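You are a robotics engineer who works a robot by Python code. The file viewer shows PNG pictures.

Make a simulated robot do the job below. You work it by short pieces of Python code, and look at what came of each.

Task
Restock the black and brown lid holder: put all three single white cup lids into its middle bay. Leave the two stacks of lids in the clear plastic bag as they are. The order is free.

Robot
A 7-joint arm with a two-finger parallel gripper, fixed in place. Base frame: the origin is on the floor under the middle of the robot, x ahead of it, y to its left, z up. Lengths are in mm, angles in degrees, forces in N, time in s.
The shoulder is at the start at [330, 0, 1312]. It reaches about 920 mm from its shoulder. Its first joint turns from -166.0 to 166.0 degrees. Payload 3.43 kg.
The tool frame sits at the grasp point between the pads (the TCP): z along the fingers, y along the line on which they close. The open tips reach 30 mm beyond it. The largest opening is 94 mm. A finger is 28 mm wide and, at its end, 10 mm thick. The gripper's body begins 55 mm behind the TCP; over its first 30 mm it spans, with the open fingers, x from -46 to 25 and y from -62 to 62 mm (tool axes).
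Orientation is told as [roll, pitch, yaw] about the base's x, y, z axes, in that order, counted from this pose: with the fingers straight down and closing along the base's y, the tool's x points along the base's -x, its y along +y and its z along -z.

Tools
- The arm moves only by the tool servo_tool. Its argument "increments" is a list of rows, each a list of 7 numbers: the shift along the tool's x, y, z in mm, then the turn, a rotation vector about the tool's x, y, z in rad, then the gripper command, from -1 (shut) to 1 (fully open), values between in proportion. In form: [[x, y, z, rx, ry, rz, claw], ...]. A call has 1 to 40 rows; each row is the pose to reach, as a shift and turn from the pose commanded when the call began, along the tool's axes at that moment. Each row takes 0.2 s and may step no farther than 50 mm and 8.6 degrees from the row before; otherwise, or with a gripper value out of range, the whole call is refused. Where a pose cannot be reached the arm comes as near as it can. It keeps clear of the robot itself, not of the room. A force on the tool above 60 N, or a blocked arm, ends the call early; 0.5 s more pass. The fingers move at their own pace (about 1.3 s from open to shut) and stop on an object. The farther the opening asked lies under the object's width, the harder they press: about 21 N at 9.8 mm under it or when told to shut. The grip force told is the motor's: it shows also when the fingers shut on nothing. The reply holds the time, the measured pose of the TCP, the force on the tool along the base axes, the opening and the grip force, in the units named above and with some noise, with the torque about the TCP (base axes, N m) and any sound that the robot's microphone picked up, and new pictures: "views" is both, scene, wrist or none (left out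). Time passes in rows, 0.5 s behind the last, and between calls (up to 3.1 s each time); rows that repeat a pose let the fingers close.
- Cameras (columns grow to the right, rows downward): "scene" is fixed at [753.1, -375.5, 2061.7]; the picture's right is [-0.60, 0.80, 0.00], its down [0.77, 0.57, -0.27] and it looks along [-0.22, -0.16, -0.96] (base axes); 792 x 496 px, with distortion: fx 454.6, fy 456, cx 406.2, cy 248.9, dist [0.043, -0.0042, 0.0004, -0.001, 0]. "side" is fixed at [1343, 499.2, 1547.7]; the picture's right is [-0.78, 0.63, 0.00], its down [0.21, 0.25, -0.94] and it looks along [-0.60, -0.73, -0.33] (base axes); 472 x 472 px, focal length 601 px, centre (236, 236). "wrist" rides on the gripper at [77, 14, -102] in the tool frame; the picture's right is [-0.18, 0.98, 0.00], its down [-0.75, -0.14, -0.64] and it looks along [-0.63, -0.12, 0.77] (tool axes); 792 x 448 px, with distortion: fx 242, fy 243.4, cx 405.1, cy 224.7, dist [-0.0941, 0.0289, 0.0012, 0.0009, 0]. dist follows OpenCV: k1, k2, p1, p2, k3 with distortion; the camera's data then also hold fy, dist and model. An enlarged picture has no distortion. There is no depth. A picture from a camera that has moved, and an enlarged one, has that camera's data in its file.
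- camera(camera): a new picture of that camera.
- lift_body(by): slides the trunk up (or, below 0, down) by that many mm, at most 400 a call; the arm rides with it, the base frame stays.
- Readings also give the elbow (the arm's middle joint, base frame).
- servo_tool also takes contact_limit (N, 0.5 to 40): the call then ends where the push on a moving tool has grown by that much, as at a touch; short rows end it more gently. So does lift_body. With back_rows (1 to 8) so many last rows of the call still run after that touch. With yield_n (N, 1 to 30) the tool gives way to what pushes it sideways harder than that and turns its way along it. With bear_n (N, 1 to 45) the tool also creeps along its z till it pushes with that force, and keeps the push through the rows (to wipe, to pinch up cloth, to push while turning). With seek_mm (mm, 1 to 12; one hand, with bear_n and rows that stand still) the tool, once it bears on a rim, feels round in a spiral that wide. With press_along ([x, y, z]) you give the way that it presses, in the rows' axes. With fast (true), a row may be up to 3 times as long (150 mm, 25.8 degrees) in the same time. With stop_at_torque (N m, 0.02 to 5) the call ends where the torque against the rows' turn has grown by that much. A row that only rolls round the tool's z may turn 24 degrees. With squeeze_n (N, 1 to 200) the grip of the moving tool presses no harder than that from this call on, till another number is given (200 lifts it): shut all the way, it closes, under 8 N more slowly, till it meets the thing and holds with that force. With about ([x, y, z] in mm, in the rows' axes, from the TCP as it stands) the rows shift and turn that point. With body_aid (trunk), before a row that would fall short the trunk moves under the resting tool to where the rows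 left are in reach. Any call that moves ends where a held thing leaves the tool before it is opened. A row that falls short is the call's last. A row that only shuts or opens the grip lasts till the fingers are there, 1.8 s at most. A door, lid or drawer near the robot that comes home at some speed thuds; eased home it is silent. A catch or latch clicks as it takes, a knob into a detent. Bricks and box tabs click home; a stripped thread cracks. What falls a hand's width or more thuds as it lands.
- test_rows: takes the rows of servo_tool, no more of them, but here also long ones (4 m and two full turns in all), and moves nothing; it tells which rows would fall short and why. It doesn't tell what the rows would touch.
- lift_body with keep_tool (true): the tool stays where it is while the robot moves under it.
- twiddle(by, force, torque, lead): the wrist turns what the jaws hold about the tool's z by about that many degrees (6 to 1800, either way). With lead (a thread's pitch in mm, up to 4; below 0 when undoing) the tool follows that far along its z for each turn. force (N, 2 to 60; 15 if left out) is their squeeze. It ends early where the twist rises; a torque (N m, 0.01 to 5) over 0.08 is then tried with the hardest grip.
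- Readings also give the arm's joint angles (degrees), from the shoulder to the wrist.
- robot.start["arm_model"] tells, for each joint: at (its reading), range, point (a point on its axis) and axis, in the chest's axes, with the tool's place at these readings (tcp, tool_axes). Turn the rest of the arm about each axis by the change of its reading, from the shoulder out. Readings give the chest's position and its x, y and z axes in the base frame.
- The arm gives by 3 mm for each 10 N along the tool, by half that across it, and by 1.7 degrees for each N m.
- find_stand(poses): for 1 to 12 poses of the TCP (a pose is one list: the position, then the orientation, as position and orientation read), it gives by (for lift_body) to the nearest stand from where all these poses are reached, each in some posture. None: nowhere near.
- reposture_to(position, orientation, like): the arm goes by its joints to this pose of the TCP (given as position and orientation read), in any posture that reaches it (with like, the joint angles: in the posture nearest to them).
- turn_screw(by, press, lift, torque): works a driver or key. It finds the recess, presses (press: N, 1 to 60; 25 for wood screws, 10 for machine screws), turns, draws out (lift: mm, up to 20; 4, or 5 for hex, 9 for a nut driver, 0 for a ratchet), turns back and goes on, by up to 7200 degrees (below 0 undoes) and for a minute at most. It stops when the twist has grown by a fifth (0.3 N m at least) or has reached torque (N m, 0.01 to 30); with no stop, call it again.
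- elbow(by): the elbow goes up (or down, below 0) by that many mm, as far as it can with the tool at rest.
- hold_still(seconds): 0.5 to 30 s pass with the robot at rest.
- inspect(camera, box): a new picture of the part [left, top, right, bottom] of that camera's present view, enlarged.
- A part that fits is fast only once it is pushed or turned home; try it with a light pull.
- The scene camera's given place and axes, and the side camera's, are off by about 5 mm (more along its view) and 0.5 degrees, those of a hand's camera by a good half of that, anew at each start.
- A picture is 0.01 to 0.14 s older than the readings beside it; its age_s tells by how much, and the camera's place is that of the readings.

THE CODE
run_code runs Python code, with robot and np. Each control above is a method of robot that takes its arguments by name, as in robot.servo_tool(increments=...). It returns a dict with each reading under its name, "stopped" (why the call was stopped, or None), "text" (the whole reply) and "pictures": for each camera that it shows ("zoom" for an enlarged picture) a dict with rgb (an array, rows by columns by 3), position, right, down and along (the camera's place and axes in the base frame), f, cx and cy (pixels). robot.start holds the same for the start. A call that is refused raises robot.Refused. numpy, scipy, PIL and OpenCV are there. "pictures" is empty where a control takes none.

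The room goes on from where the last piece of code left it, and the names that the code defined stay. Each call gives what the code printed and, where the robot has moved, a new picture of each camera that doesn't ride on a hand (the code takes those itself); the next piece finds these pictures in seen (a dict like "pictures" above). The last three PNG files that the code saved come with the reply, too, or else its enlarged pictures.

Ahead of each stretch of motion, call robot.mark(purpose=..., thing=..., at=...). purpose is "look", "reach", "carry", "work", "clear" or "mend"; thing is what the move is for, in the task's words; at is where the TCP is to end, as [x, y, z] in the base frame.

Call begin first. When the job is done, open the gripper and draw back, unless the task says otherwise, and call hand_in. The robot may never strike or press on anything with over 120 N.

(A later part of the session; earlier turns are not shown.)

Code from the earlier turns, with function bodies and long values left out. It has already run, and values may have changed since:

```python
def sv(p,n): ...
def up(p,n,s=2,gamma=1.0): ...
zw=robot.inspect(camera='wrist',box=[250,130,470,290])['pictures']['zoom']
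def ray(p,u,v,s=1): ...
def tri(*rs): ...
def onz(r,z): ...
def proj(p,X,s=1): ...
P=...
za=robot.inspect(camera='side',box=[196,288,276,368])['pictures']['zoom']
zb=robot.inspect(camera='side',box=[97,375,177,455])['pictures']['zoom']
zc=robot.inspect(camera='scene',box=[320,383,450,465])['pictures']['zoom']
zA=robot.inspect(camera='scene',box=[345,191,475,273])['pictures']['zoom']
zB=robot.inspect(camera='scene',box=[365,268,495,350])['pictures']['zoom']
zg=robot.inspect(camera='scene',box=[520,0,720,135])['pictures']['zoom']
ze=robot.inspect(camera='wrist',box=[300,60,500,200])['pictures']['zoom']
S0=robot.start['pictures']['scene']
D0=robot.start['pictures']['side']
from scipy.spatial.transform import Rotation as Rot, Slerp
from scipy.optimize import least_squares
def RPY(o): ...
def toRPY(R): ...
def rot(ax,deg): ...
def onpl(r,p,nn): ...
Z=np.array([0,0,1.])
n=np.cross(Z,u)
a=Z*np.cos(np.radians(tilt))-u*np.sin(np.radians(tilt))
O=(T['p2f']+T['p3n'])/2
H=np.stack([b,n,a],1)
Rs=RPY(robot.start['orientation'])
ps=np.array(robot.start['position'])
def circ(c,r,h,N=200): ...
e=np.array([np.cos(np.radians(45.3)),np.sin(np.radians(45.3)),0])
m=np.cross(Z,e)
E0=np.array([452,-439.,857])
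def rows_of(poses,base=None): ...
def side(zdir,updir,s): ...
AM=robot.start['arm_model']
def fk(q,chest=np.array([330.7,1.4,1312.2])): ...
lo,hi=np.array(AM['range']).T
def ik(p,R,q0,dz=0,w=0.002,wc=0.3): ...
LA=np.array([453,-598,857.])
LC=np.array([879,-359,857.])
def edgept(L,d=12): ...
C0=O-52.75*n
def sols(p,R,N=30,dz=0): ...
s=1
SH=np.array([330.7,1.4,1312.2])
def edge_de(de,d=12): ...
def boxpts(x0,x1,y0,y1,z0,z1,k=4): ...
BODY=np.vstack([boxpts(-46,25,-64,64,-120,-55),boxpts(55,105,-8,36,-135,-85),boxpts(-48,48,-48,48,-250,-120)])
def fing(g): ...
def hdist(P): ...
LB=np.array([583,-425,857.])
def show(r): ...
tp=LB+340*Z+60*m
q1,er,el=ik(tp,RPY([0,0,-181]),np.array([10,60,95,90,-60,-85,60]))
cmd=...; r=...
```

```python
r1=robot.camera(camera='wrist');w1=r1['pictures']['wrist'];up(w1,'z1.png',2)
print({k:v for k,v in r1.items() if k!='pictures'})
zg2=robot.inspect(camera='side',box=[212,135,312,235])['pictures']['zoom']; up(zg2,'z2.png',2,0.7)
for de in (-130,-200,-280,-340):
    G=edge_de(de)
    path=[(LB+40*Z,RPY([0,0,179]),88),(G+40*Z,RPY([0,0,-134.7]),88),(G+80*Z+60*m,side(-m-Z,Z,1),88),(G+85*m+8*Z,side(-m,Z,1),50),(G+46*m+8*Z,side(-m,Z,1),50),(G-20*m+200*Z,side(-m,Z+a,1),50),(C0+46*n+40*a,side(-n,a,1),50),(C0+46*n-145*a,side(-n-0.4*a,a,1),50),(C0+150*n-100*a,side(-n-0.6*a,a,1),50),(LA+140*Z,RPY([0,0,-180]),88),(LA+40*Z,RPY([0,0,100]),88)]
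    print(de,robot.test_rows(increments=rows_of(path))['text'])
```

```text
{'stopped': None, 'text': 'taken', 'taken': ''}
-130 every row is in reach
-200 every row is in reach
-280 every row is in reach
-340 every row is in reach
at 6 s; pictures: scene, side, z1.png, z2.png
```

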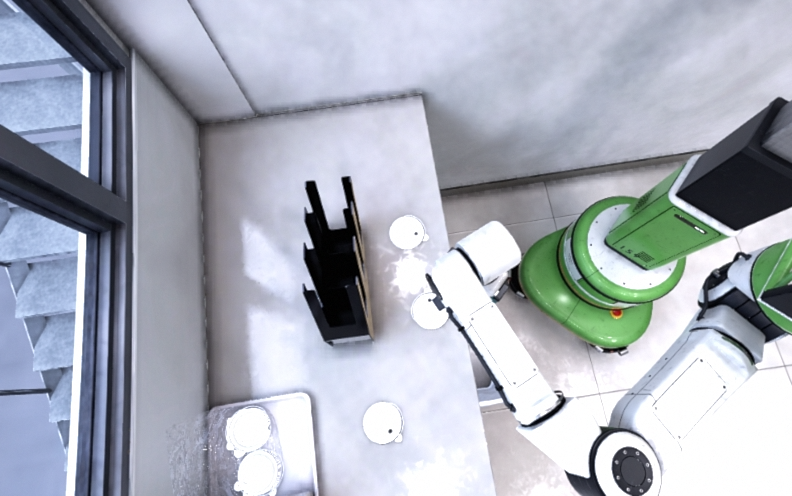

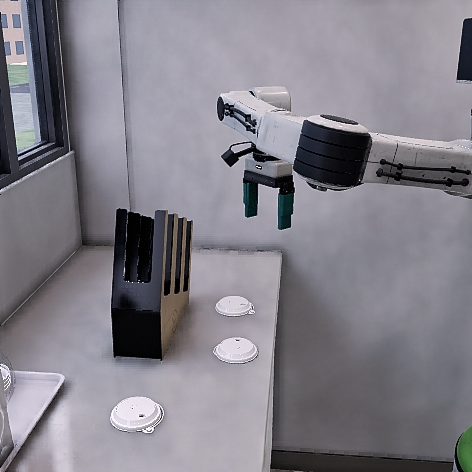

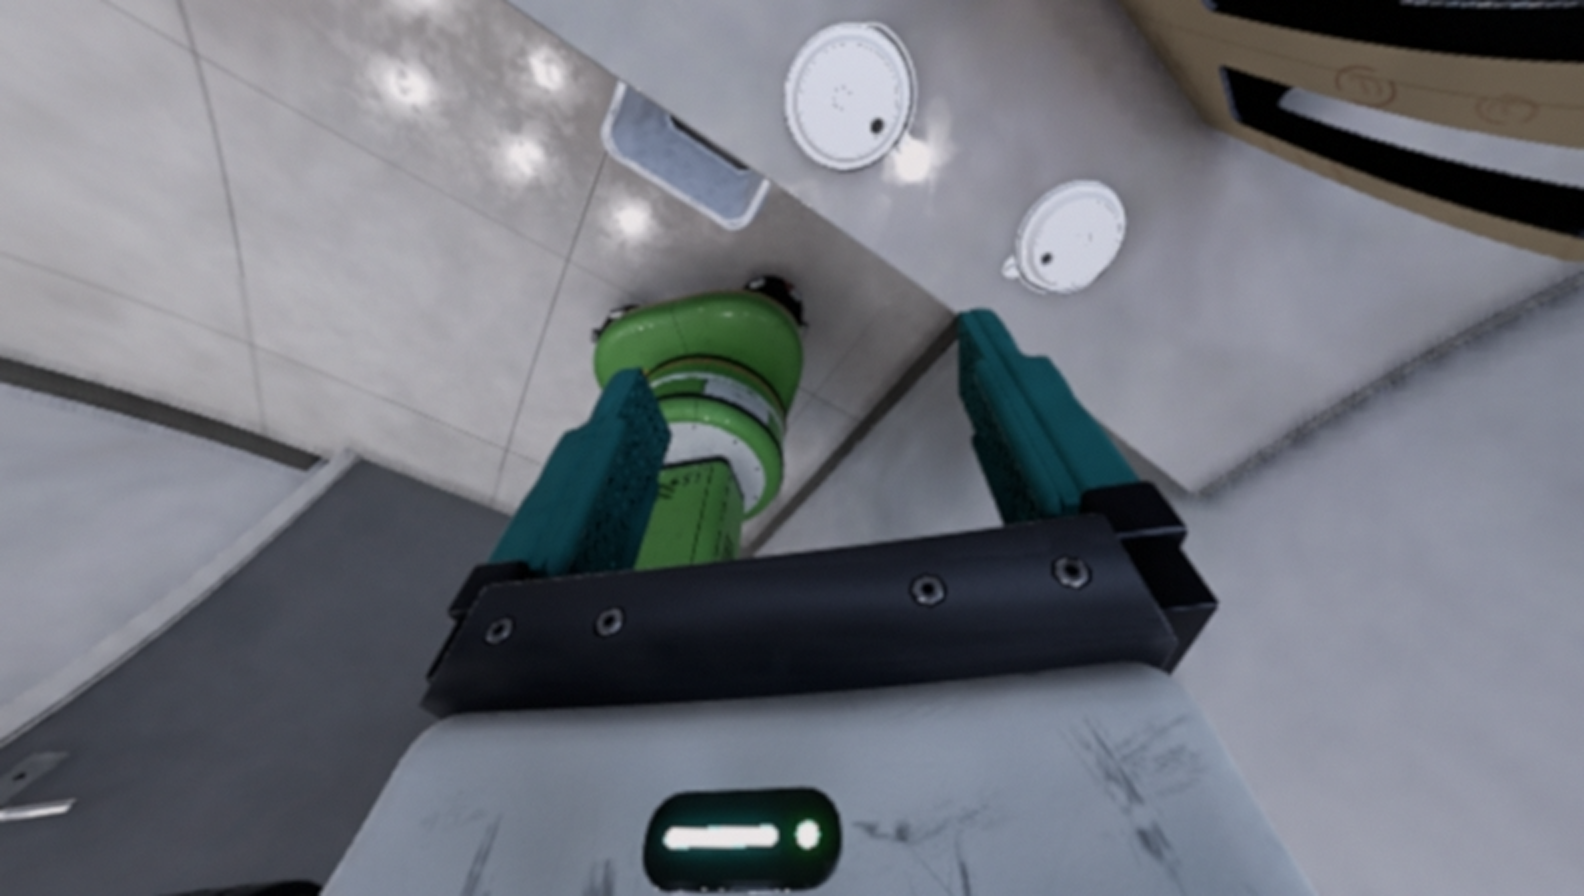

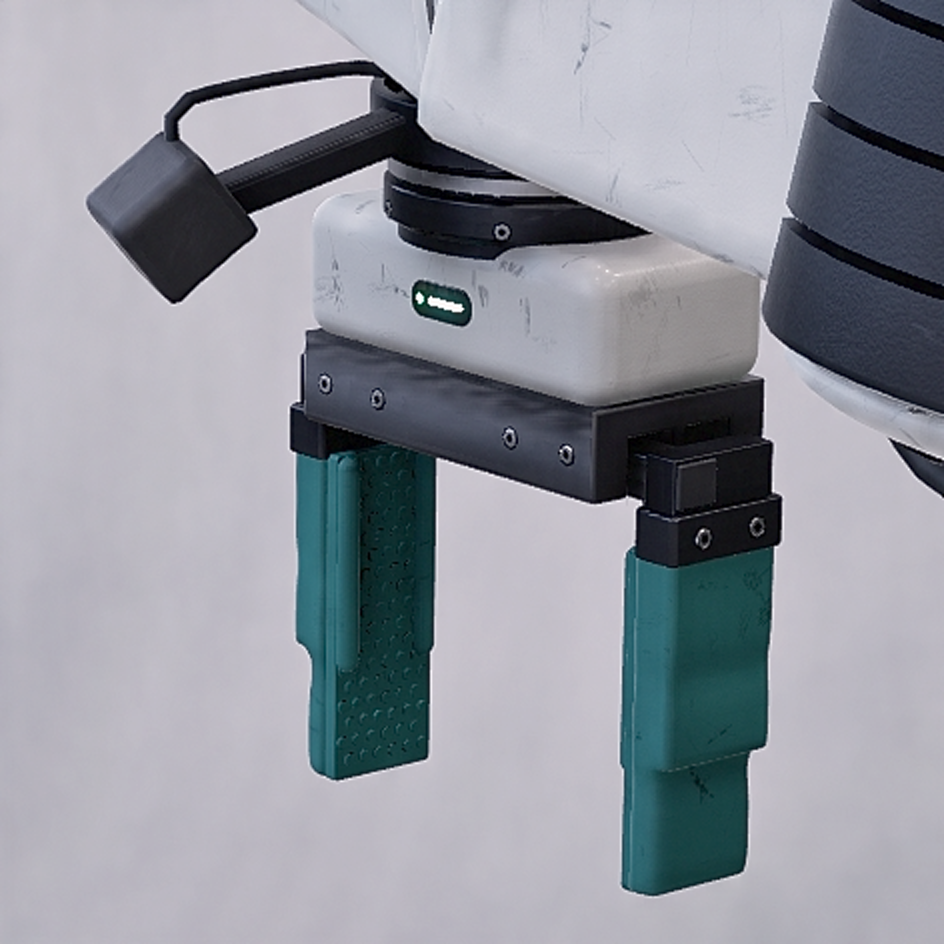

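```python
from scipy.ndimage import gaussian_filter1d
cur_g=94.
def plan(wps,v=40,wv=7.5,blend=0.6,start=None,g0=None):
    p0,Rb=start or cmd
    W=[(p0,Rb,cur_g if g0 is None else g0)]+list(wps)
    ts=[0]
    for (pa,Ra,_),(pb,Rb2,_) in zip(W,W[1:]):
        ts.append(ts[-1]+max(np.linalg.norm(pb-pa)/v,np.degrees(Rot.from_matrix(Ra.T@Rb2).magnitude())/wv,0.3))
    dt=0.02;pad=2.5*blend
    tt=np.arange(-pad,ts[-1]+pad,dt);tc=np.clip(tt,0,ts[-1])
    Pp=np.stack([np.interp(tc,ts,[w_[0][i] for w_ in W]) for i in range(3)]+[np.interp(tc,ts,[w_[2] for w_ in W])],1)
    Q=Slerp(ts,Rot.from_matrix([w_[1] for w_ in W]))(tc).as_quat()
    for i in range(1,len(Q)):
        if Q[i]@Q[i-1]<0:Q[i]*=-1
    if blend>0:
        Pp=gaussian_filter1d(Pp,blend/dt,axis=0,mode='nearest');Q=gaussian_filter1d(Q,blend/dt,axis=0,mode='nearest')
    t0,t1=-1.3*blend,ts[-1]+1.3*blend
    N=int(np.ceil(t1-t0));out=[]
    for t in np.linspace(t0,t1,N+1)[1:-1]:
        i=np.argmin(abs(tt-t));out.append((Pp[i,:3],Rot.from_quat(Q[i]).as_matrix(),Pp[i,3]))
    return out+[W[-1]]
def run(poses,**kw):
    global cmd,cur_g,last
    for i in range(0,len(poses),40):
        ch=poses[i:i+40]
        r=robot.servo_tool(increments=rows_of(ch),**kw);last=r
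        cur_g=ch[-1][2]
        if r['stopped']:
            cmd=[np.array(r['position'],float),RPY(r['orientation'])];show(r);return r
        cmd=[np.array(ch[-1][0],float),ch[-1][1]]
    show(r);print('err',np.array(r['position'])-cmd[0],np.degrees(Rot.from_matrix(RPY(r['orientation'])@cmd[1].T).as_rotvec()))
    return r
pose1=(np.array(r['position']) if isinstance(r,dict) else None,RPY(r['orientation']))
w1z=robot.inspect(camera='wrist',box=[370,0,650,160])['pictures']['zoom']; up(w1z,'z1.png',2)
r=run(plan([(LB+85*Z,RPY([0,0,179]),88)]),squeeze_n=6,views='wrist')
pose2=(np.array(r['position']),RPY(r['orientation']))
w2=r['pictures']['wrist']
w2z=robot.inspect(camera='wrist',box=[260,30,540,240])['pictures']['zoom']; up(w2z,'z2.png',2)
d2z=robot.inspect(camera='side',box=[190,275,285,370])['pictures']['zoom']; up(d2z,'z3.png',2)
```

```text
t 7.9 stop None p [582.5, -423.9, 942.5] o [-0.2, 0.1, 179.1] F [-0.2, 0.1, 0.3] w 88.0 gf 0.2 q [13.3, 79.0, 103.4, 85.8, -79.7, -76.1, 79.3] el [674.6, -117.5, 1233.4] ch 1312.5
err [-0.5  1.1  0.5] [ 0.2 -0.1  0.1]
at 8 s; pictures: scene, side, z1.png, z2.png, z3.png
```

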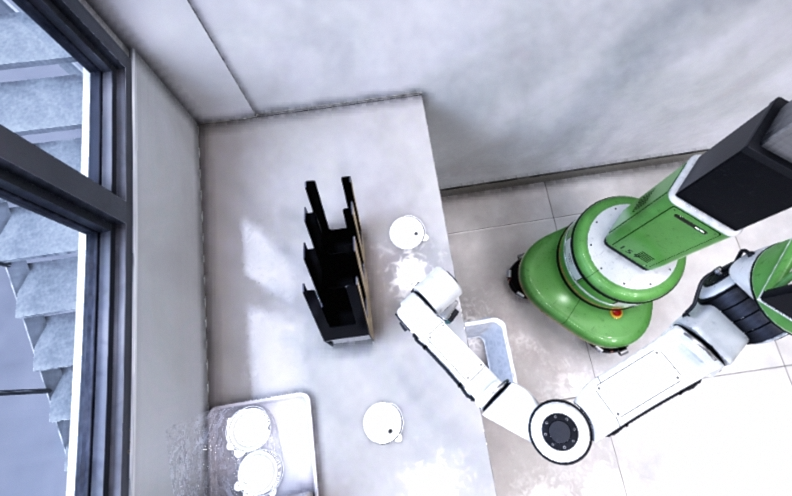

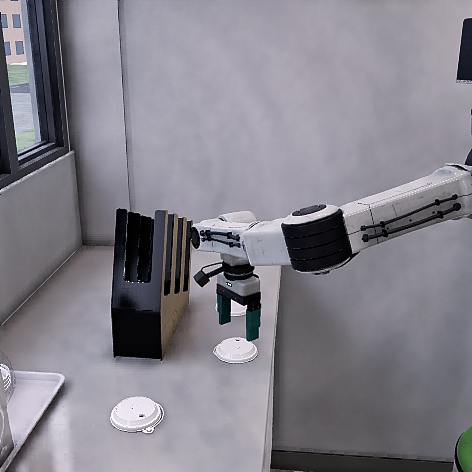

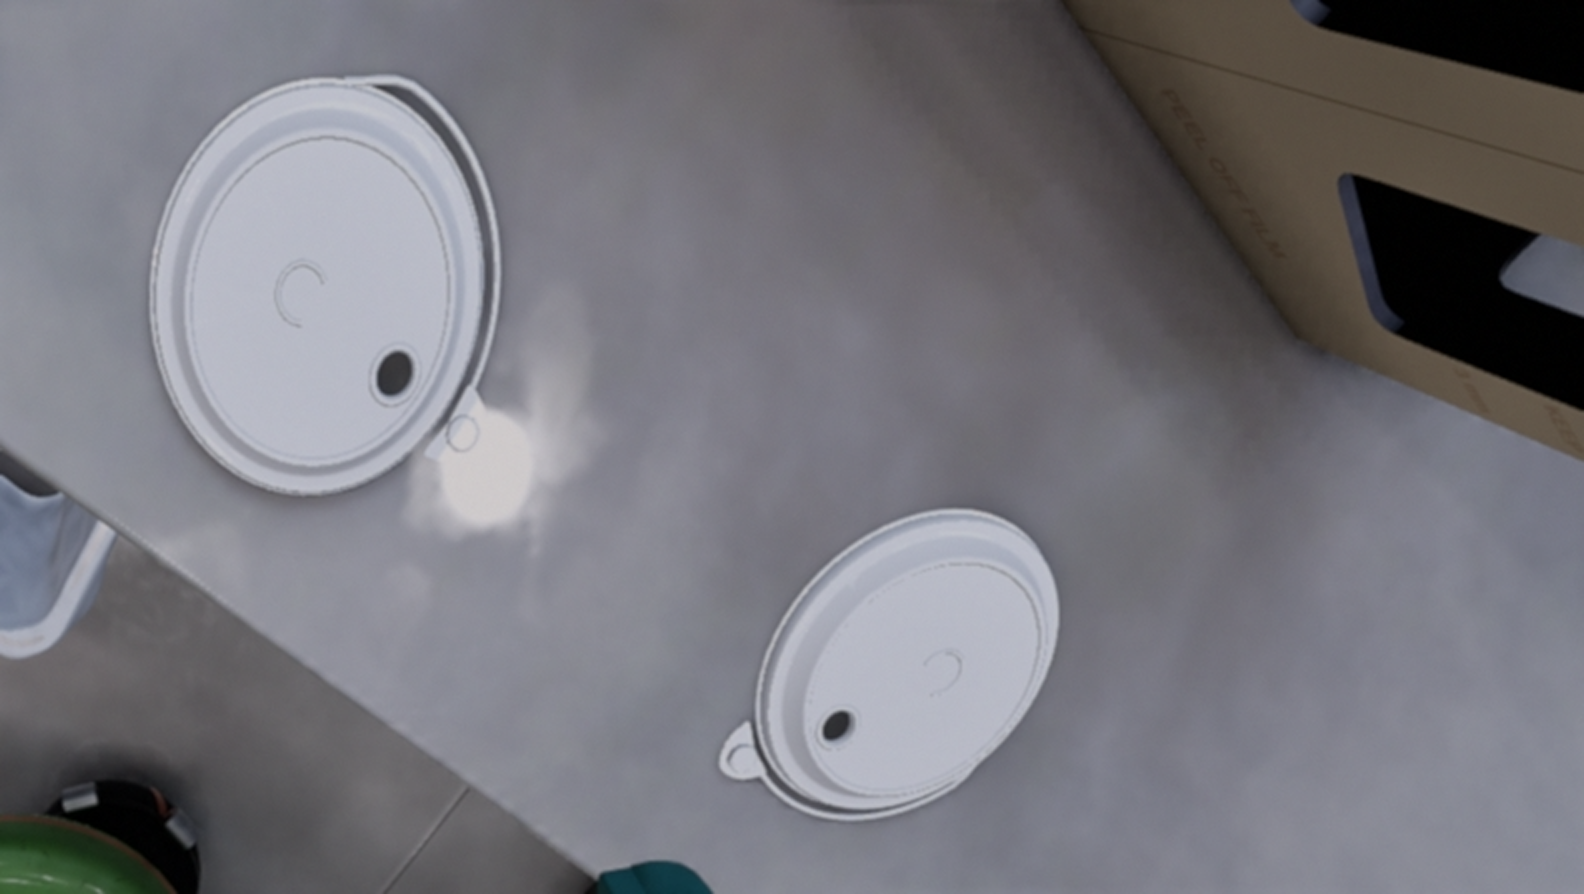

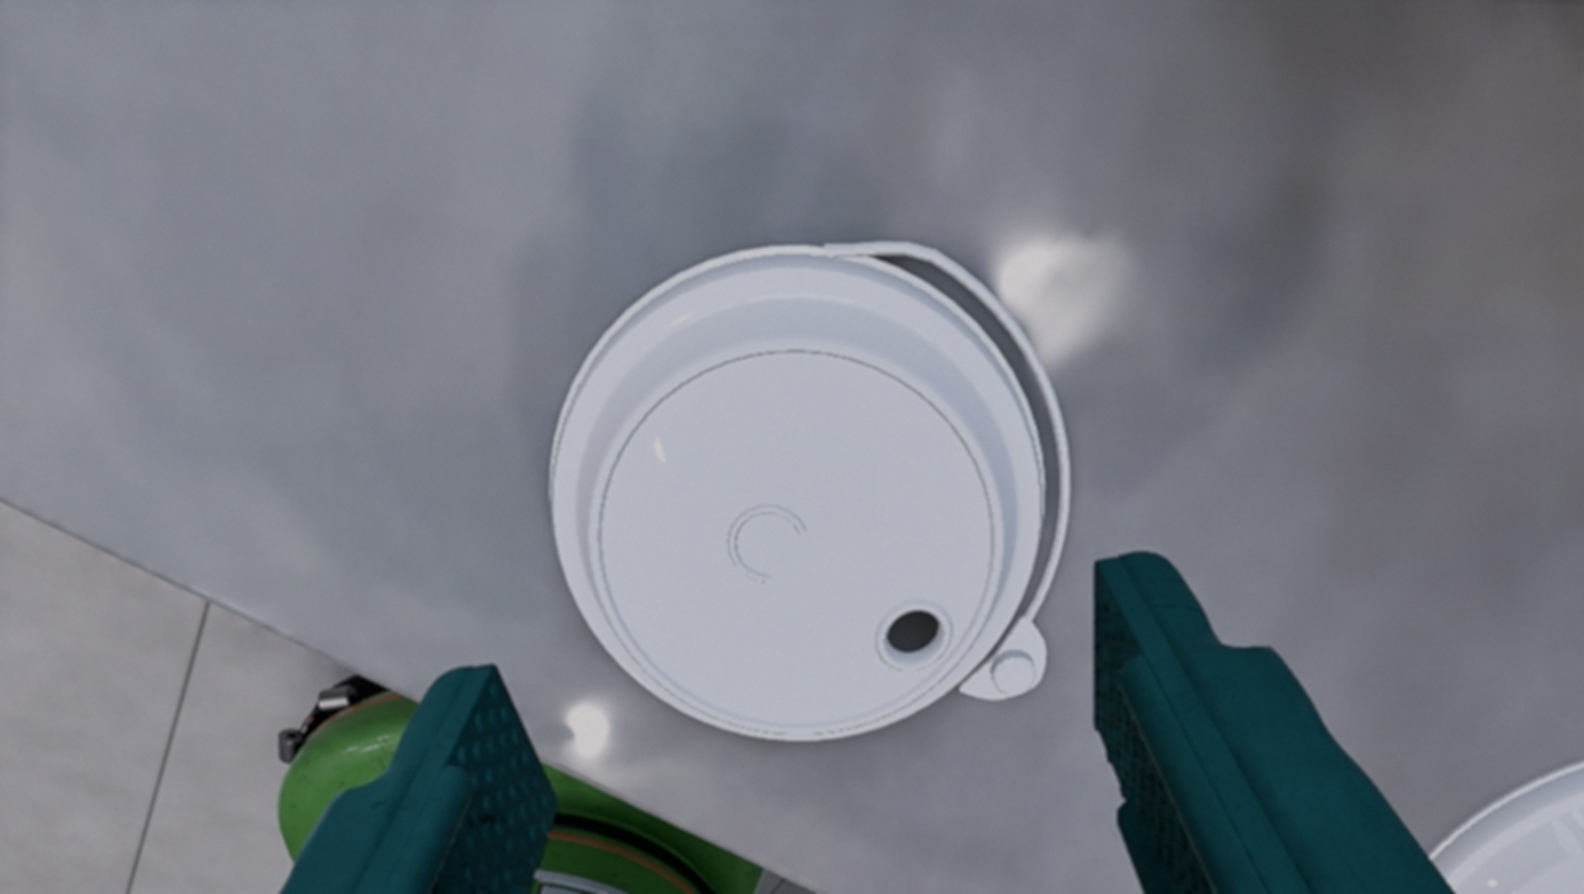

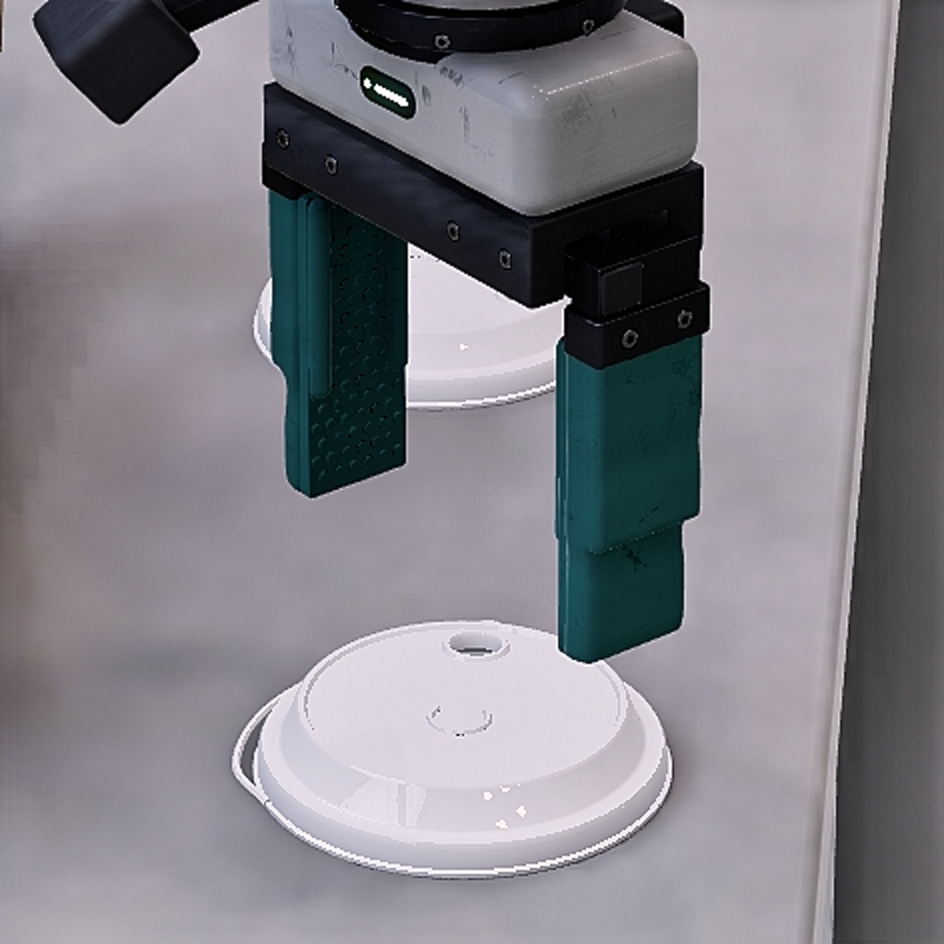

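```python
def kind(p):
    if np.linalg.norm(p['position']-S0['position'])<1: return 0
    if np.linalg.norm(p['position']-D0['position'])<1: return 1
    return 2
CX=np.zeros(18)
def cor(p,cx=None):
    cx=CX if cx is None else cx
    k=kind(p);d=cx[6*k:6*k+6]
    Rc=np.stack([p['right'],p['down'],p['along']],1)
    q=dict(p);q['position']=p['position']+Rc@d[:3]
    R2=Rc@Rot.from_rotvec(np.radians(d[3:])).as_matrix()
    q['right'],q['down'],q['along']=R2.T
    return q
def rres(p,uu,vv,X,cx):
    q=cor(p,cx);o,d=ray(q,uu,vv,2);D=np.linalg.norm(X-o)
    er=(X-o)-d*((X-o)@d)
    sg=0.25+D*0.0004 if kind(p)<2 else 0.2+D*0.0012
    return [er@q['right']/sg,er@q['down']/sg]
pose0=(ps,Rs)
TIPS=[(w2z,pose2,88,1,1,1096,562),(w2z,pose2,88,-1,1,1094,727),(w2z,pose2,88,1,-1,495,665),(w2z,pose2,88,-1,-1,557,802),
(zw,pose0,93.9,1,1,1457,162),(zw,pose0,93.9,-1,1,1453,385),(zw,pose0,93.9,1,-1,592,311),(zw,pose0,93.9,-1,-1,680,492),
(zg2,pose1,93.9,1,1,335,779),(zg2,pose1,93.9,-1,1,428,760),(zg2,pose1,93.9,1,-1,622,886),
(d2z,pose2,88,1,1,311,497),(d2z,pose2,88,-1,1,405,463),(d2z,pose2,88,1,-1,559,651),
(zg,pose0,93.9,-1,-1,315,686),(zg,pose0,93.9,-1,1,711,922)]
WP={'holeB':[(w1z,394,374),(w2z,914,636),(za,494,613),(zw,1059,299),(zB,787,389)],
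'holeA':[(w1z,836,727),(za,551,195),(zw,773,138),(zA,866,516)],
'holeC':[(zc,856,587),(zb,528,482),(zw,1276,644)],
'CB':[(w1z,301,294),(w2z,768,544),(za,474,698),(zw,1103,324)],
'plugA':[(w1z,741,757),(za,664,271),(zA,987,565)],
'plugB':[(w1z,463,434),(w2z,1012,674)],
'br_bot':P['br_bot'],'br_kink':P['br_kink'],'bk_bot':P['bk_bot'],'bk_kink':P['bk_kink'],
'farbot':[(zw,622,292),(w1z,1298,340)],
'p2n':P['p2n'],'p2f':P['p2f'],'p4n':P['p4n'],'k2n':P['k2n'],'p3n':P['p3n'],'k3n':P['k3n'],'p1n':P['p1n'],'k1n':P['k1n']}
def BA():
    global CX,WX
    keys=list(WP)
    x0=np.r_[CX,12.7,30,0,np.concatenate([tri(*[ray(p,uu,vv,2) for p,uu,vv in WP[k]])[0] for k in keys])]
    def f(x):
        cx=x[:18];hw,tz,gy=x[18:21];res=list(cx/np.array([4,4,7,.4,.4,.4]*2+[2,2,3.5,.25,.25,.25]))+[(hw-13)/1.5,(tz-30)/0.4,gy/0.5]
        for p,(pp,RR),g,sx,sy,uu,vv in TIPS: res+=rres(p,uu,vv,pp+RR@np.array([sx*hw,sy*(g/2+gy),tz]),cx)
        for i,k in enumerate(keys):
            for p,uu,vv in WP[k]: res+=rres(p,uu,vv,x[21+3*i:24+3*i],cx)
        return np.array(res)
    rr=least_squares(f,x0,loss='soft_l1',f_scale=1.5)
    CX=rr.x[:18];WX={k:rr.x[21+3*i:24+3*i] for i,k in enumerate(keys)}
    with np.printoptions(precision=2): print(CX.reshape(3,6),rr.x[18:21],'rms',np.sqrt(np.mean(rr.fun**2)),np.abs(rr.fun).max())
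    for k in keys: print(k,WX[k],(WX[k]-O)@H)
BA()
def fitcirc(p,q,z,R=None):
    pts=np.array([onz(ray(cor(p),*k,2),z) for k in q]);rr=least_squares(lambda x:np.linalg.norm(pts[:,:2]-x[:2],axis=1)-x[2],[*pts.mean(0)[:2],47]);return rr.x,np.abs(rr.fun).max()
zc_=WX['holeB'][2]-16.5
print('w2 flange',fitcirc(w2z,[(549,490),(575,378),(650,293),(740,251),(800,245),(960,303),(1020,385),(1045,490)],zc_))
print('w2 top',fitcirc(w2z,[(600,540),(640,425),(720,366),(795,351),(900,380),(970,460),(993,545),(800,733),(660,680)],zc_+16.5))
print('w1 flange',fitcirc(w1z,[(150,300),(190,152),(320,78),(484,270),(310,495),(200,450)],zc_))
print('w1 A',fitcirc(w1z,[(755,715),(800,590),(950,509),(1040,555),(1059,620),(1020,725),(860,810)],zc_))
for p,uu,vv in [(w2z,0,498),(w2z,208,600),(w2z,600,790),(w2z,810,890),(w1z,0,442),(w1z,250,622),(w1z,590,875),(zA,1152,0),(zA,1252,520),(zB,1085,0),(zB,1272,990),(za,940,520),(za,905,940),(ze,100,100),(ze,1270,885)]:
    X=onz(ray(cor(p),uu,vv,2),zc_-1);print(kind(p),round((X-E0)@e),round((X-E0)@m,1))
```

```text
[[-1.93 -1.32  2.87 -0.32 -0.01  0.47]
 [-2.07 -1.2  11.11 -0.05  0.08 -0.34]
 [-0.11 -1.11  0.05 -0.17  0.3   0.1 ]] [13.71 29.97  0.72] rms 0.8807967384209408 4.2013967130730405
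holeB [ 569.4 -440.7  876.6] [  50.4  157.1 -281.2]
holeA [ 442.8 -574.7  876.9] [-120.6  148.3 -212.9]
holeC [ 883.7 -333.2  876.8] [ 330.1   16.6 -392.3]
CB [ 592.7 -417.9  876.1] [  80.5  157.4 -293.8]
plugA [ 433.9 -547.6  866.5] [-113.   174.  -227.1]
plugB [ 548.7 -460.6  862.8] [  18.6  157.1 -283.4]
br_bot [ 738.  -496.8  860.6] [ 121.2   -0.2 -326.6]
br_kink [ 734.5 -501.   976.2] [ 158.9   -0.8 -217.2]
bk_bot [ 810.1 -573.4  859.7] [ 119.8 -105.4 -327.1]
bk_kink [ 806.8 -576.7  975.2] [ 158.2 -105.5 -218. ]
farbot [ 523.8 -699.   862.5] [-151.8    2.6 -216. ]
p2n [ 620.8 -610.3 1144.4] [74.5 -0.7 -2.6]
p2f [ 592.8 -636.1 1131.9] [34.5  0.1 -0.2]
p4n [ 481.8 -741.8 1067. ] [-131.8    0.9   -3.8]
k2n [ 693.5 -686.3 1143.9] [  74.  -105.9   -3. ]
p3n [ 550.8 -676.7 1105.8] [-29.4   0.   -2.8]
k3n [ 623.4 -752.7 1105.3] [ -30.  -105.1   -3.2]
p1n [ 675.9 -558.5 1174.8] [156.   -1.6  -2.4]
k1n [ 748.8 -634.8 1173.4] [ 155.1 -107.1   -3.5]
w2 flange (array([ 588.2, -422.6,   47.7]), np.float64(0.3646969493381249))
w2 top (array([ 587.6, -422.3,   35.9]), np.float64(0.5370189932005403))
w1 flange (array([ 588.2, -420.8,   47.8]), np.float64(0.7144362934648214))
w1 A (array([ 449.7, -601.3,   48.6]), np.float64(1.686839660169369))
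2 238 -6.2
2 201 -5.5
2 112 -4.4
2 52 -4.3
2 169 -4.6
2 77 -4.3
2 -80 -1.5
0 -221 -1.5
0 -93 -1.6
0 4 -2.6
0 221 -3.5
1 2 -1.6
1 161 -2.5
2 -335 -0.6
2 335 -7.9
at 8 s; pictures: none, as the robot has not moved
```

```python
ZC=859.5
E0=E0-3.2*m;E0[2]=ZC
e=np.array([np.cos(np.radians(44.65)),np.sin(np.radians(44.65)),0]); m=np.cross(Z,e)
LB=np.array([588.2,-422.9,ZC])
robot.mark(purpose='reach',thing='single white cup lid',at=[588,-423,898])
Rg=RPY([0,0,179])
r=run(plan([(LB+55*Z,Rg,88),(LB+38.5*Z,Rg,88)],v=14),squeeze_n=6)
if r['wrist_force'][2]<4:
    r=run([(cmd[0],Rg,68)]*2,squeeze_n=6)
w3z=robot.inspect(camera='wrist',box=[260,70,540,280])['pictures']['zoom']; up(w3z,'z2.png',2)
d3z=robot.inspect(camera='side',box=[195,290,275,370])['pictures']['zoom']; up(d3z,'z3.png',2)
```

```text
t 9.2 stop None p [588.2, -423.1, 896.2] o [-0.1, 0.1, 179.1] F [-0.2, 0.5, 1.6] w 87.9 gf 0.1 q [13.7, 74.8, 105.2, 81.8, -76.5, -73.3, 81.5] el [663.1, -121.8, 1205.0] ch 1312.5
err [ 0.  -0.2 -1.8] [ 0.1 -0.1  0.1]
t 10.8 stop None p [588.6, -423.2, 896.4] o [0.0, 0.1, 179.1] F [0.0, 0.7, 0.3] w 77.9 gf 4.9 q [13.6, 74.8, 105.1, 81.8, -76.5, -73.3, 81.6] el [663.1, -121.8, 1205.0] ch 1312.5
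err [ 0.4 -0.3 -1.6] [-0.  -0.1  0.1]
at 11 s; pictures: scene, side, z2.png, z3.png
```

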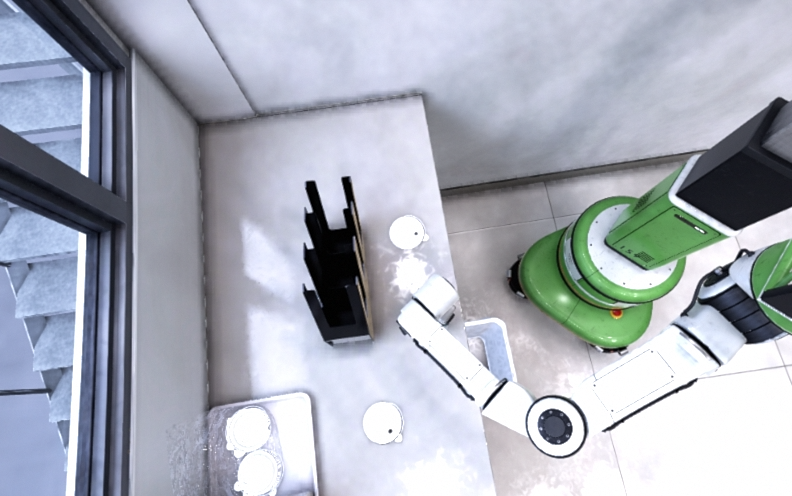

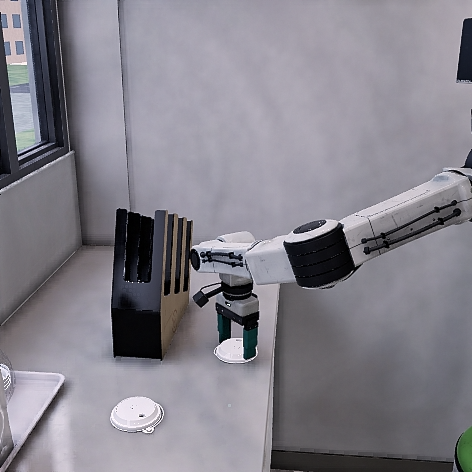

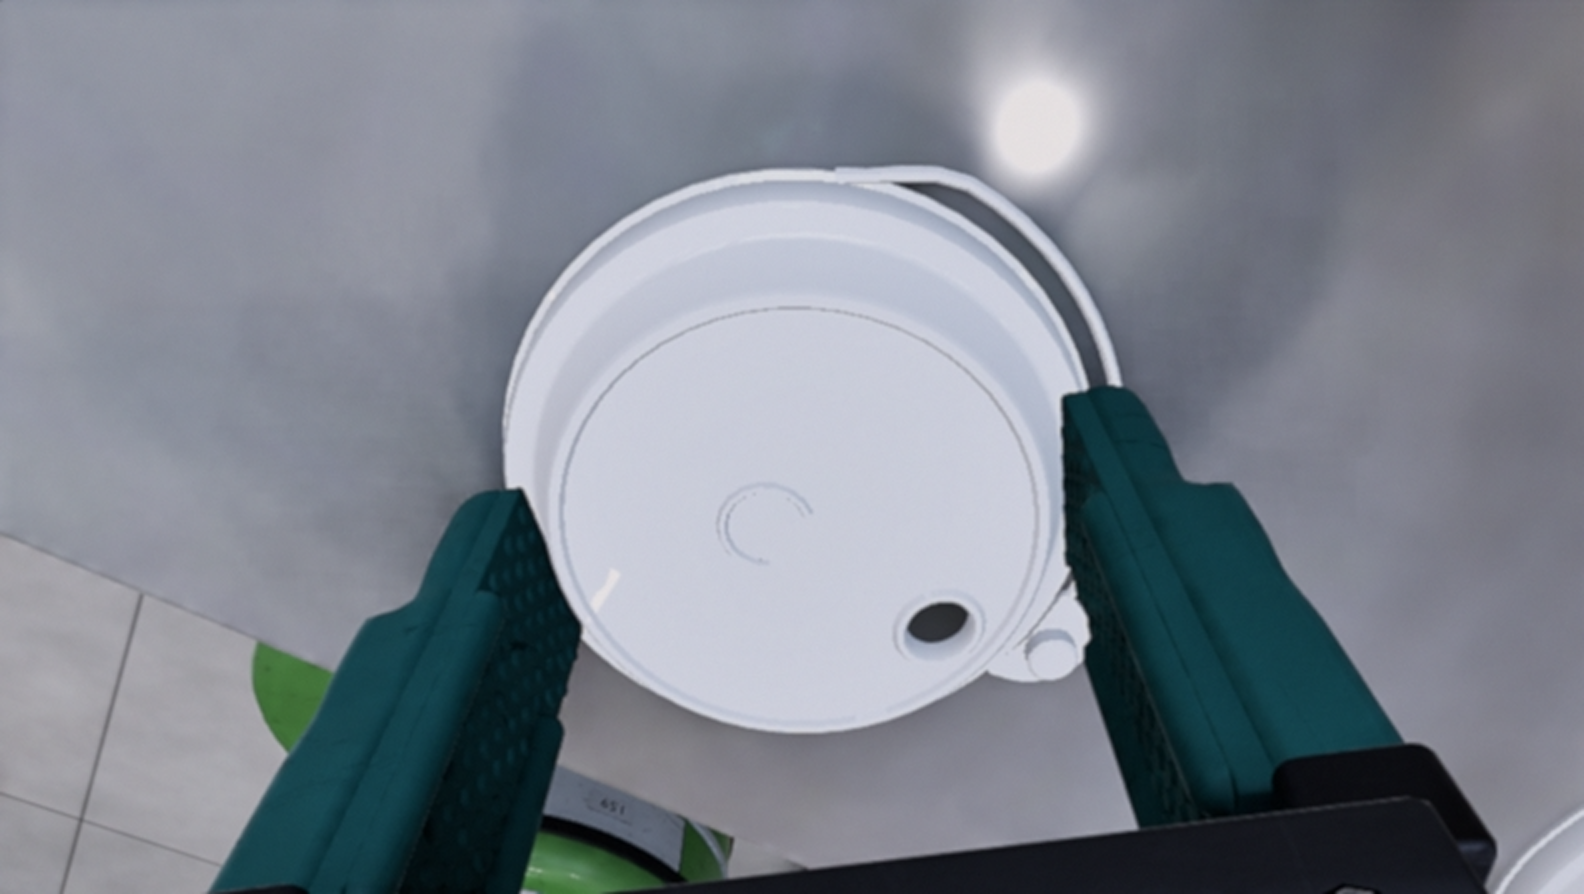

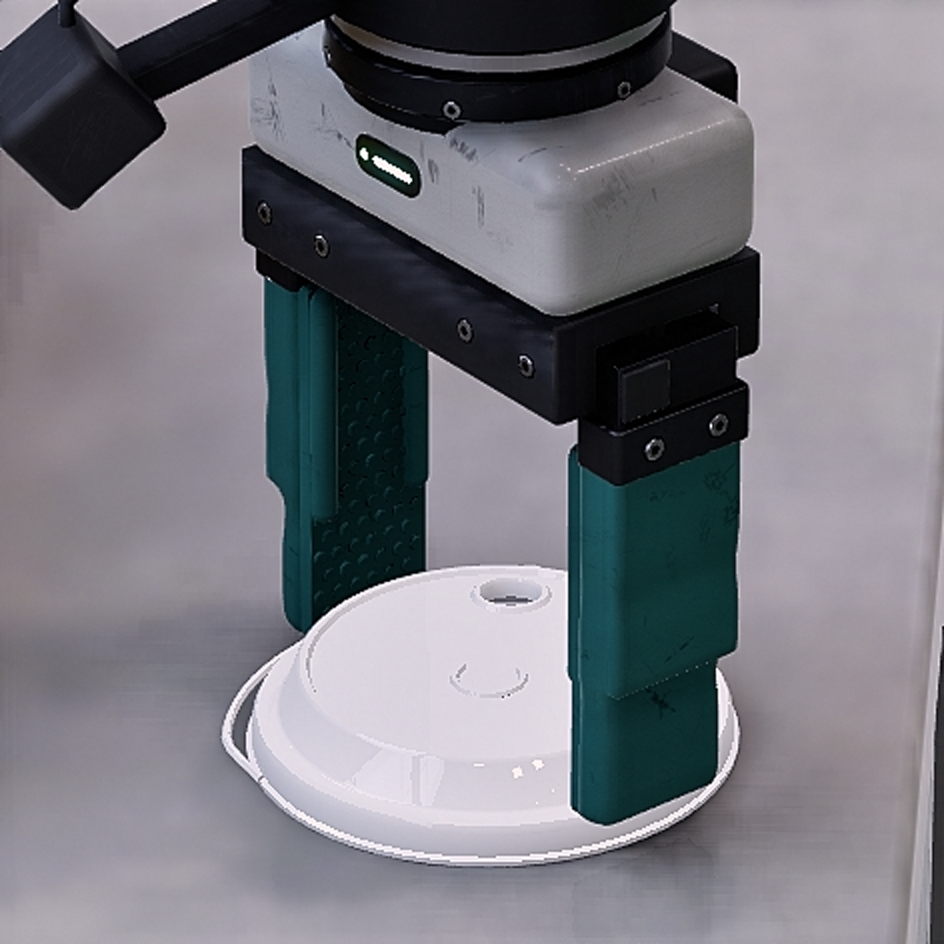

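```python
G=edge_de(-200,12);print(G)
Rr=RPY([0,0,-134.8])
robot.mark(purpose='carry',thing='single white cup lid',at=[float(x) for x in G+38.5*Z])
r=run(plan([(LB+46*Z,Rg,68),(G+46*Z,Rr,68),(G+38.5*Z,Rr,68)],v=20,wv=7,blend=0.4),views='wrist')
pose4=(np.array(r['position']),RPY(r['orientation']))
w4=r['pictures']['wrist'];up(w4,'z1.png',2)
w4z=robot.inspect(camera='wrist',box=[260,70,540,280])['pictures']['zoom']; up(w4z,'z2.png',2)
d4z=robot.inspect(camera='side',box=[225,280,305,360])['pictures']['zoom']; up(d4z,'z3.png',2)
```

```text
[ 479.2 -433.5  859.5]
t 12.9 stop None p [478.4, -432.3, 897.2] o [-0.1, 0.1, -134.9] F [0.2, -0.5, 0.4] w 76.5 gf 5.2 q [20.4, 70.5, 102.3, 90.7, -70.0, -78.8, 19.6] el [643.6, -155.0, 1178.6] ch 1311.4
err [-0.8  1.2 -0.8] [ 0.1  0.  -0.1]
at 13 s; pictures: scene, side, z1.png, z2.png, z3.png
```

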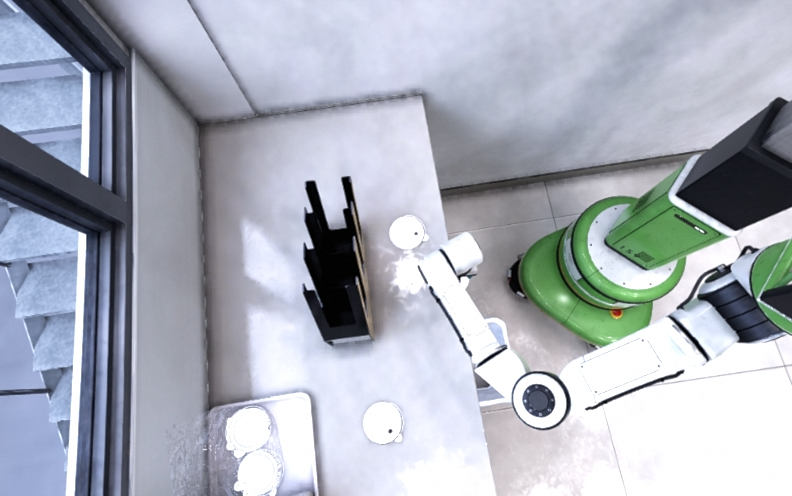

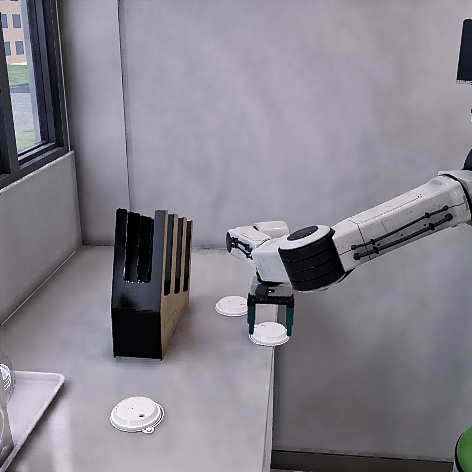

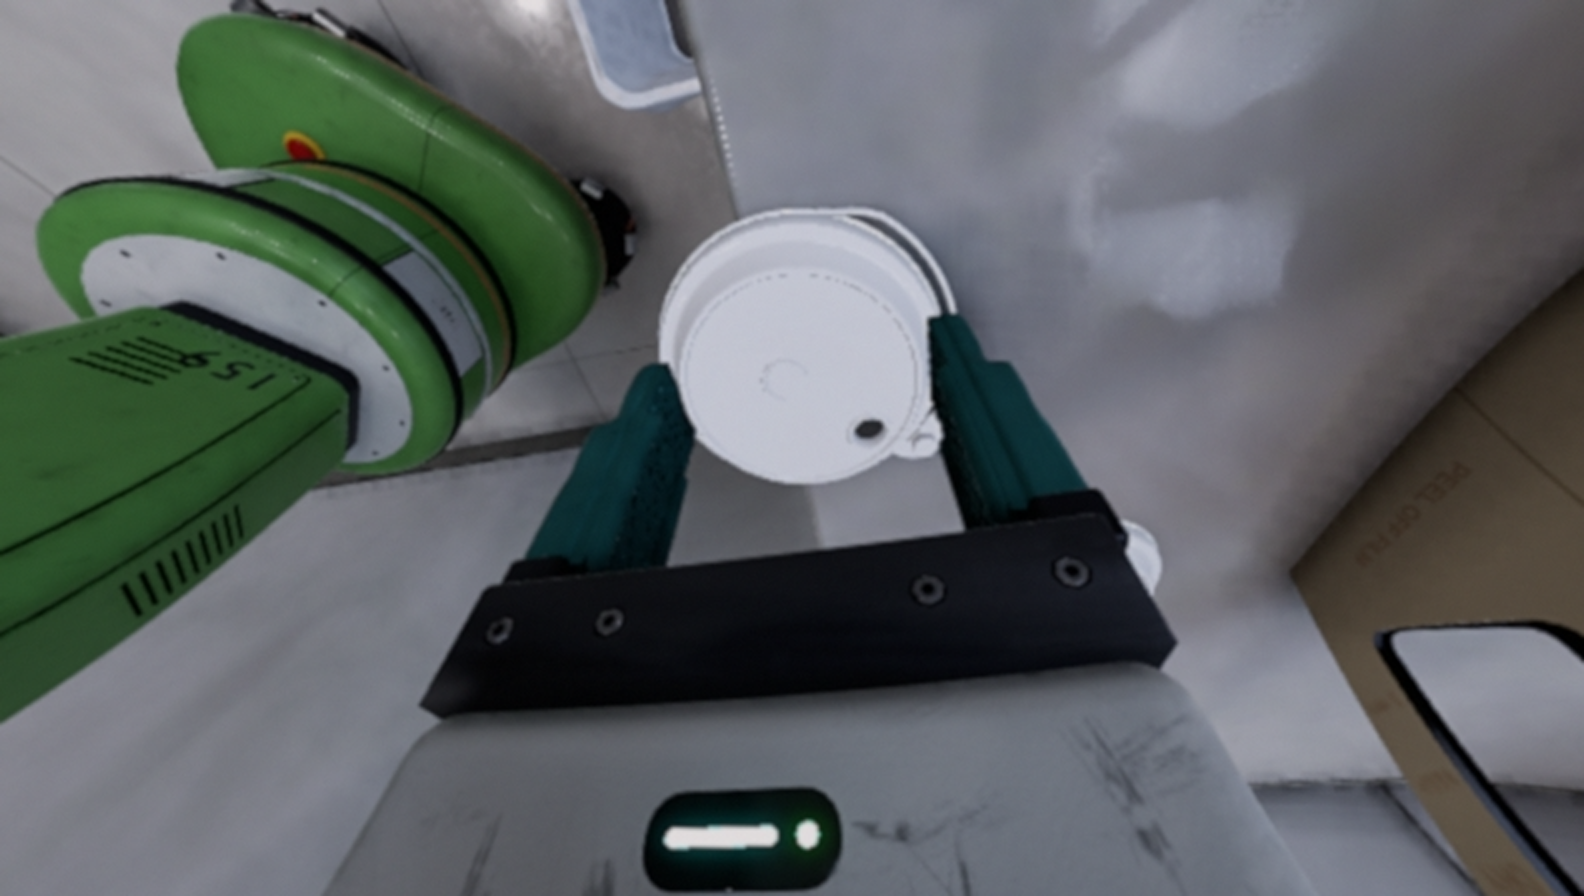

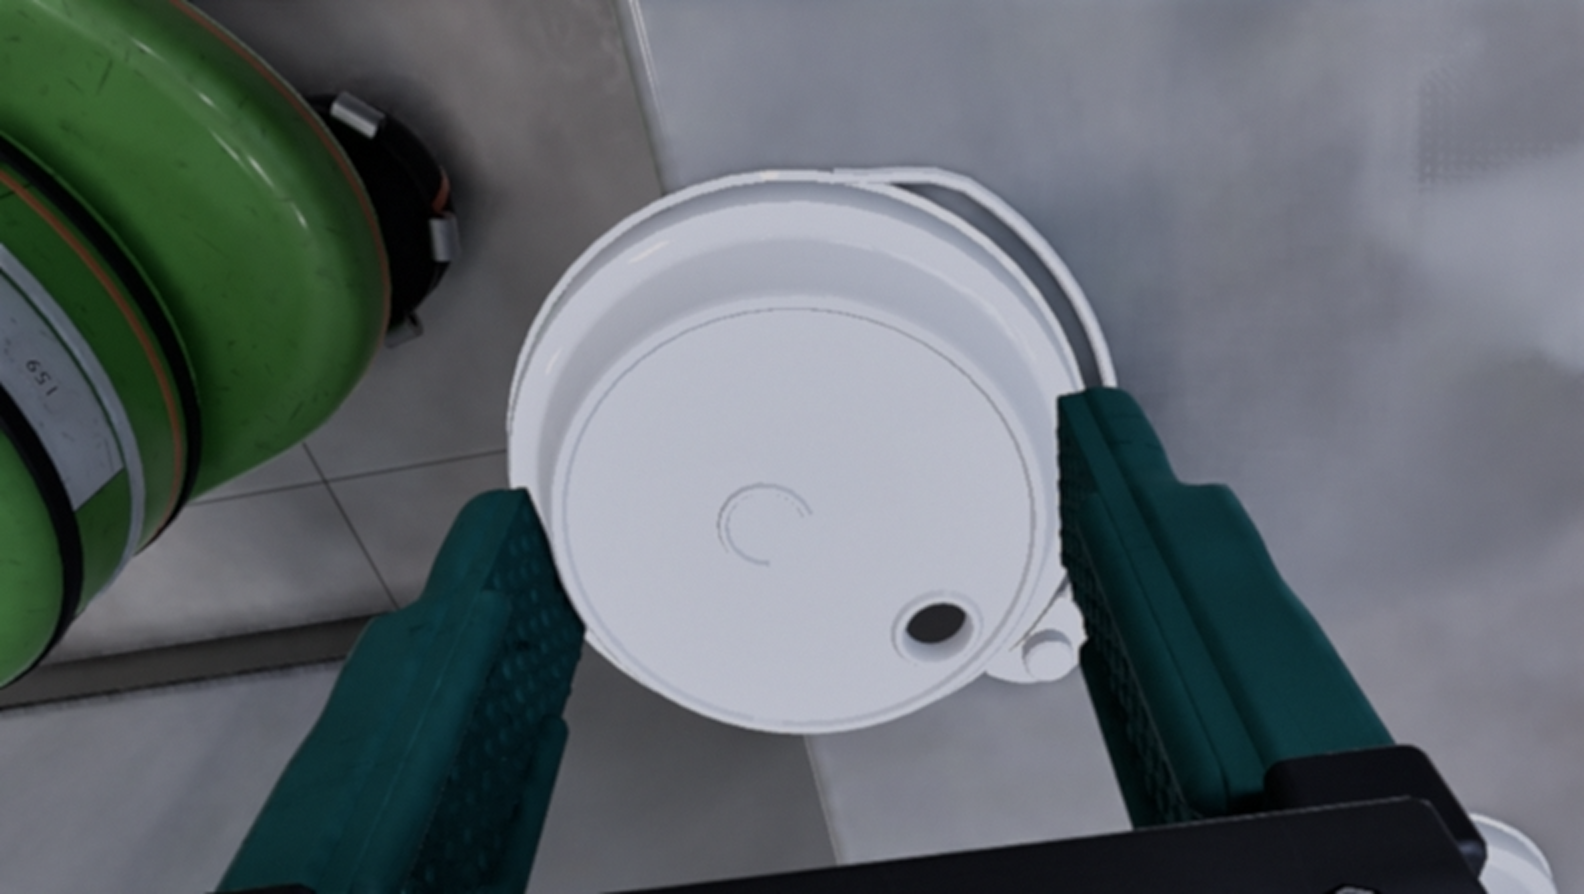

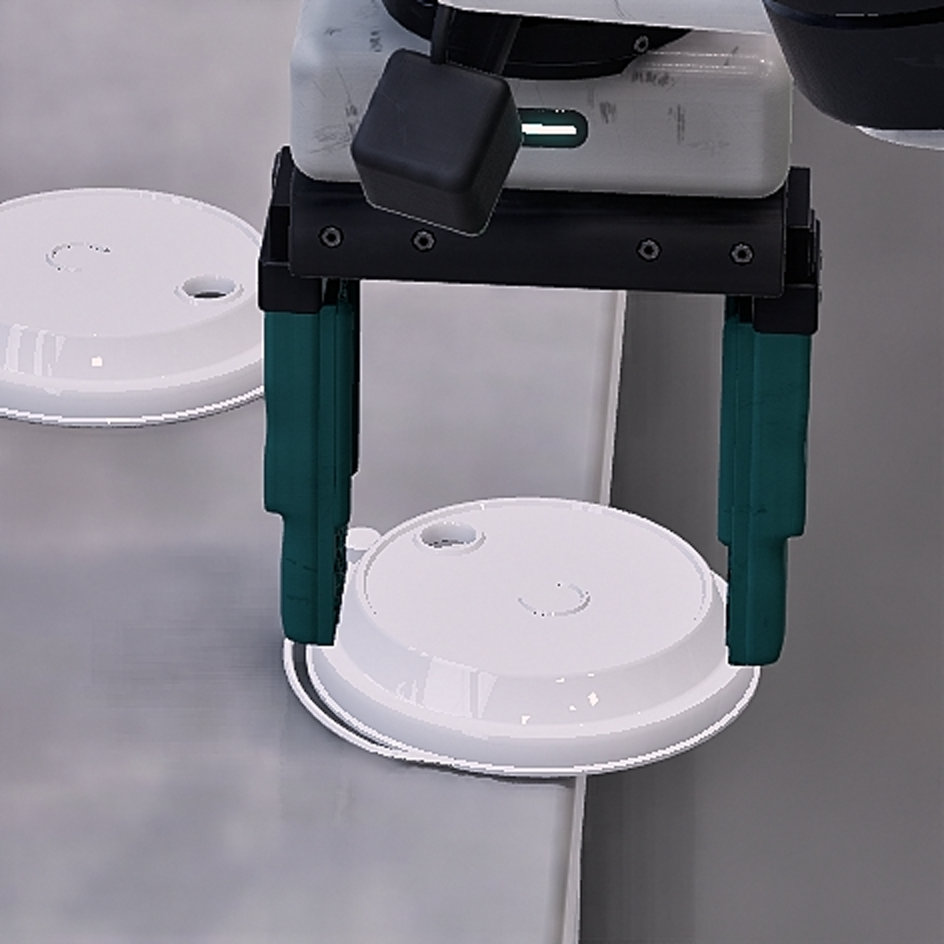

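```python
ZC=858.8
f4,_=fitcirc(w4z,[(508,430),(540,312),(600,238),(700,184),(790,170),(960,217),(1040,300),(1082,385)],ZC+0.7);print(f4,_)
Lc=np.array([f4[0],f4[1],ZC])
for p,uu,vv in [(w4z,615,0),(w4z,664,192),(w4z,802,738),(w4z,835,862),(d4z,586,780),(d4z,609,500)]:
    X=onz(ray(cor(p),uu,vv,2),ZC-1);print((X-Lc)@m)
def pitchR(deg): return side(-m*np.cos(np.radians(deg))-Z*np.sin(np.radians(deg)),Z-m*0.5,1)
def fpts(g): return np.vstack([boxpts(-14,14,sg*g/2,sg*(g/2+10),0,30,6) for sg in (1,-1)]+[boxpts(-14,14,sg*g/2,sg*(g/2+14.5),-55,3,6) for sg in (1,-1)])
def clear_edge(p,R,g,Lc):
    Pn=np.vstack([fpts(g),BODY])@R.T+p
    d=Pn-Lc;rr=np.linalg.norm(d[:,:2],axis=1);h=d[:,2]
    d1=np.hypot(np.maximum(0,rr-47.5),np.maximum(0,np.maximum(-h,h-8)));d2=np.hypot(np.maximum(0,rr-40),np.maximum(0,np.maximum(-h,h-17.5)))
    dc=np.hypot(np.maximum(0,(Pn-E0)@m),np.maximum(0,h))
    return min(d1.min(),d2.min()),dc.min()
def swing(Lc):
    return [(Lc+66*Z+3*m,pitchR(88),88),(Lc+66*Z+45*m,pitchR(62),76),(Lc+40*Z+76*m,pitchR(33),58),(Lc+16*Z+70*m,pitchR(10),48),(Lc+8.5*Z+52*m,pitchR(0),44)]
pl=plan(swing(Lc),v=22,wv=7.8,g0=88)
for p,R,g in pl: print(np.array([(p-Lc)@m,(p-Lc)@Z,np.degrees(np.arcsin(-R[2,2])),g,*clear_edge(p,R,g,Lc)]))
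print(robot.test_rows(increments=rows_of(pl))['text'])
```

```text
[ 479.2 -428.5   45.1] 0.46489684136435727
9.753181851510957
9.75154838896242
10.007916526194121
9.738430716153758
10.762613794787326
10.004313674164536
[-1.8 46.  89.4 88.   1.9 16.4]
[ 3.4 59.2 87.2 87.4 11.1 31.3]
[13.  65.4 81.8 85.1 16.3 41.8]
[24.6 66.  74.6 81.8 18.4 47.9]
[36.3 65.7 67.3 78.4 20.1 53.2]
[46.6 63.3 60.  74.6 19.6 56. ]
[55.  57.6 52.6 70.2 17.8 55. ]
[62.9 51.  45.3 65.6 17.6 53.7]
[70.2 44.4 38.  61.1 17.9 53.6]
[74.2 37.4 30.6 57.1 15.7 53.1]
[73.4 29.9 23.3 53.8 11.3 48. ]
[71.2 22.3 16.  50.6 10.5 40.9]
[65.7 15.4  8.7 47.5 11.6 31.2]
[56.6 10.5  2.6 45.  12.6 19.2]
[52.   8.5  0.  44.  13.  13.5]
every row is in reach
at 13 s; pictures: scene, side
```

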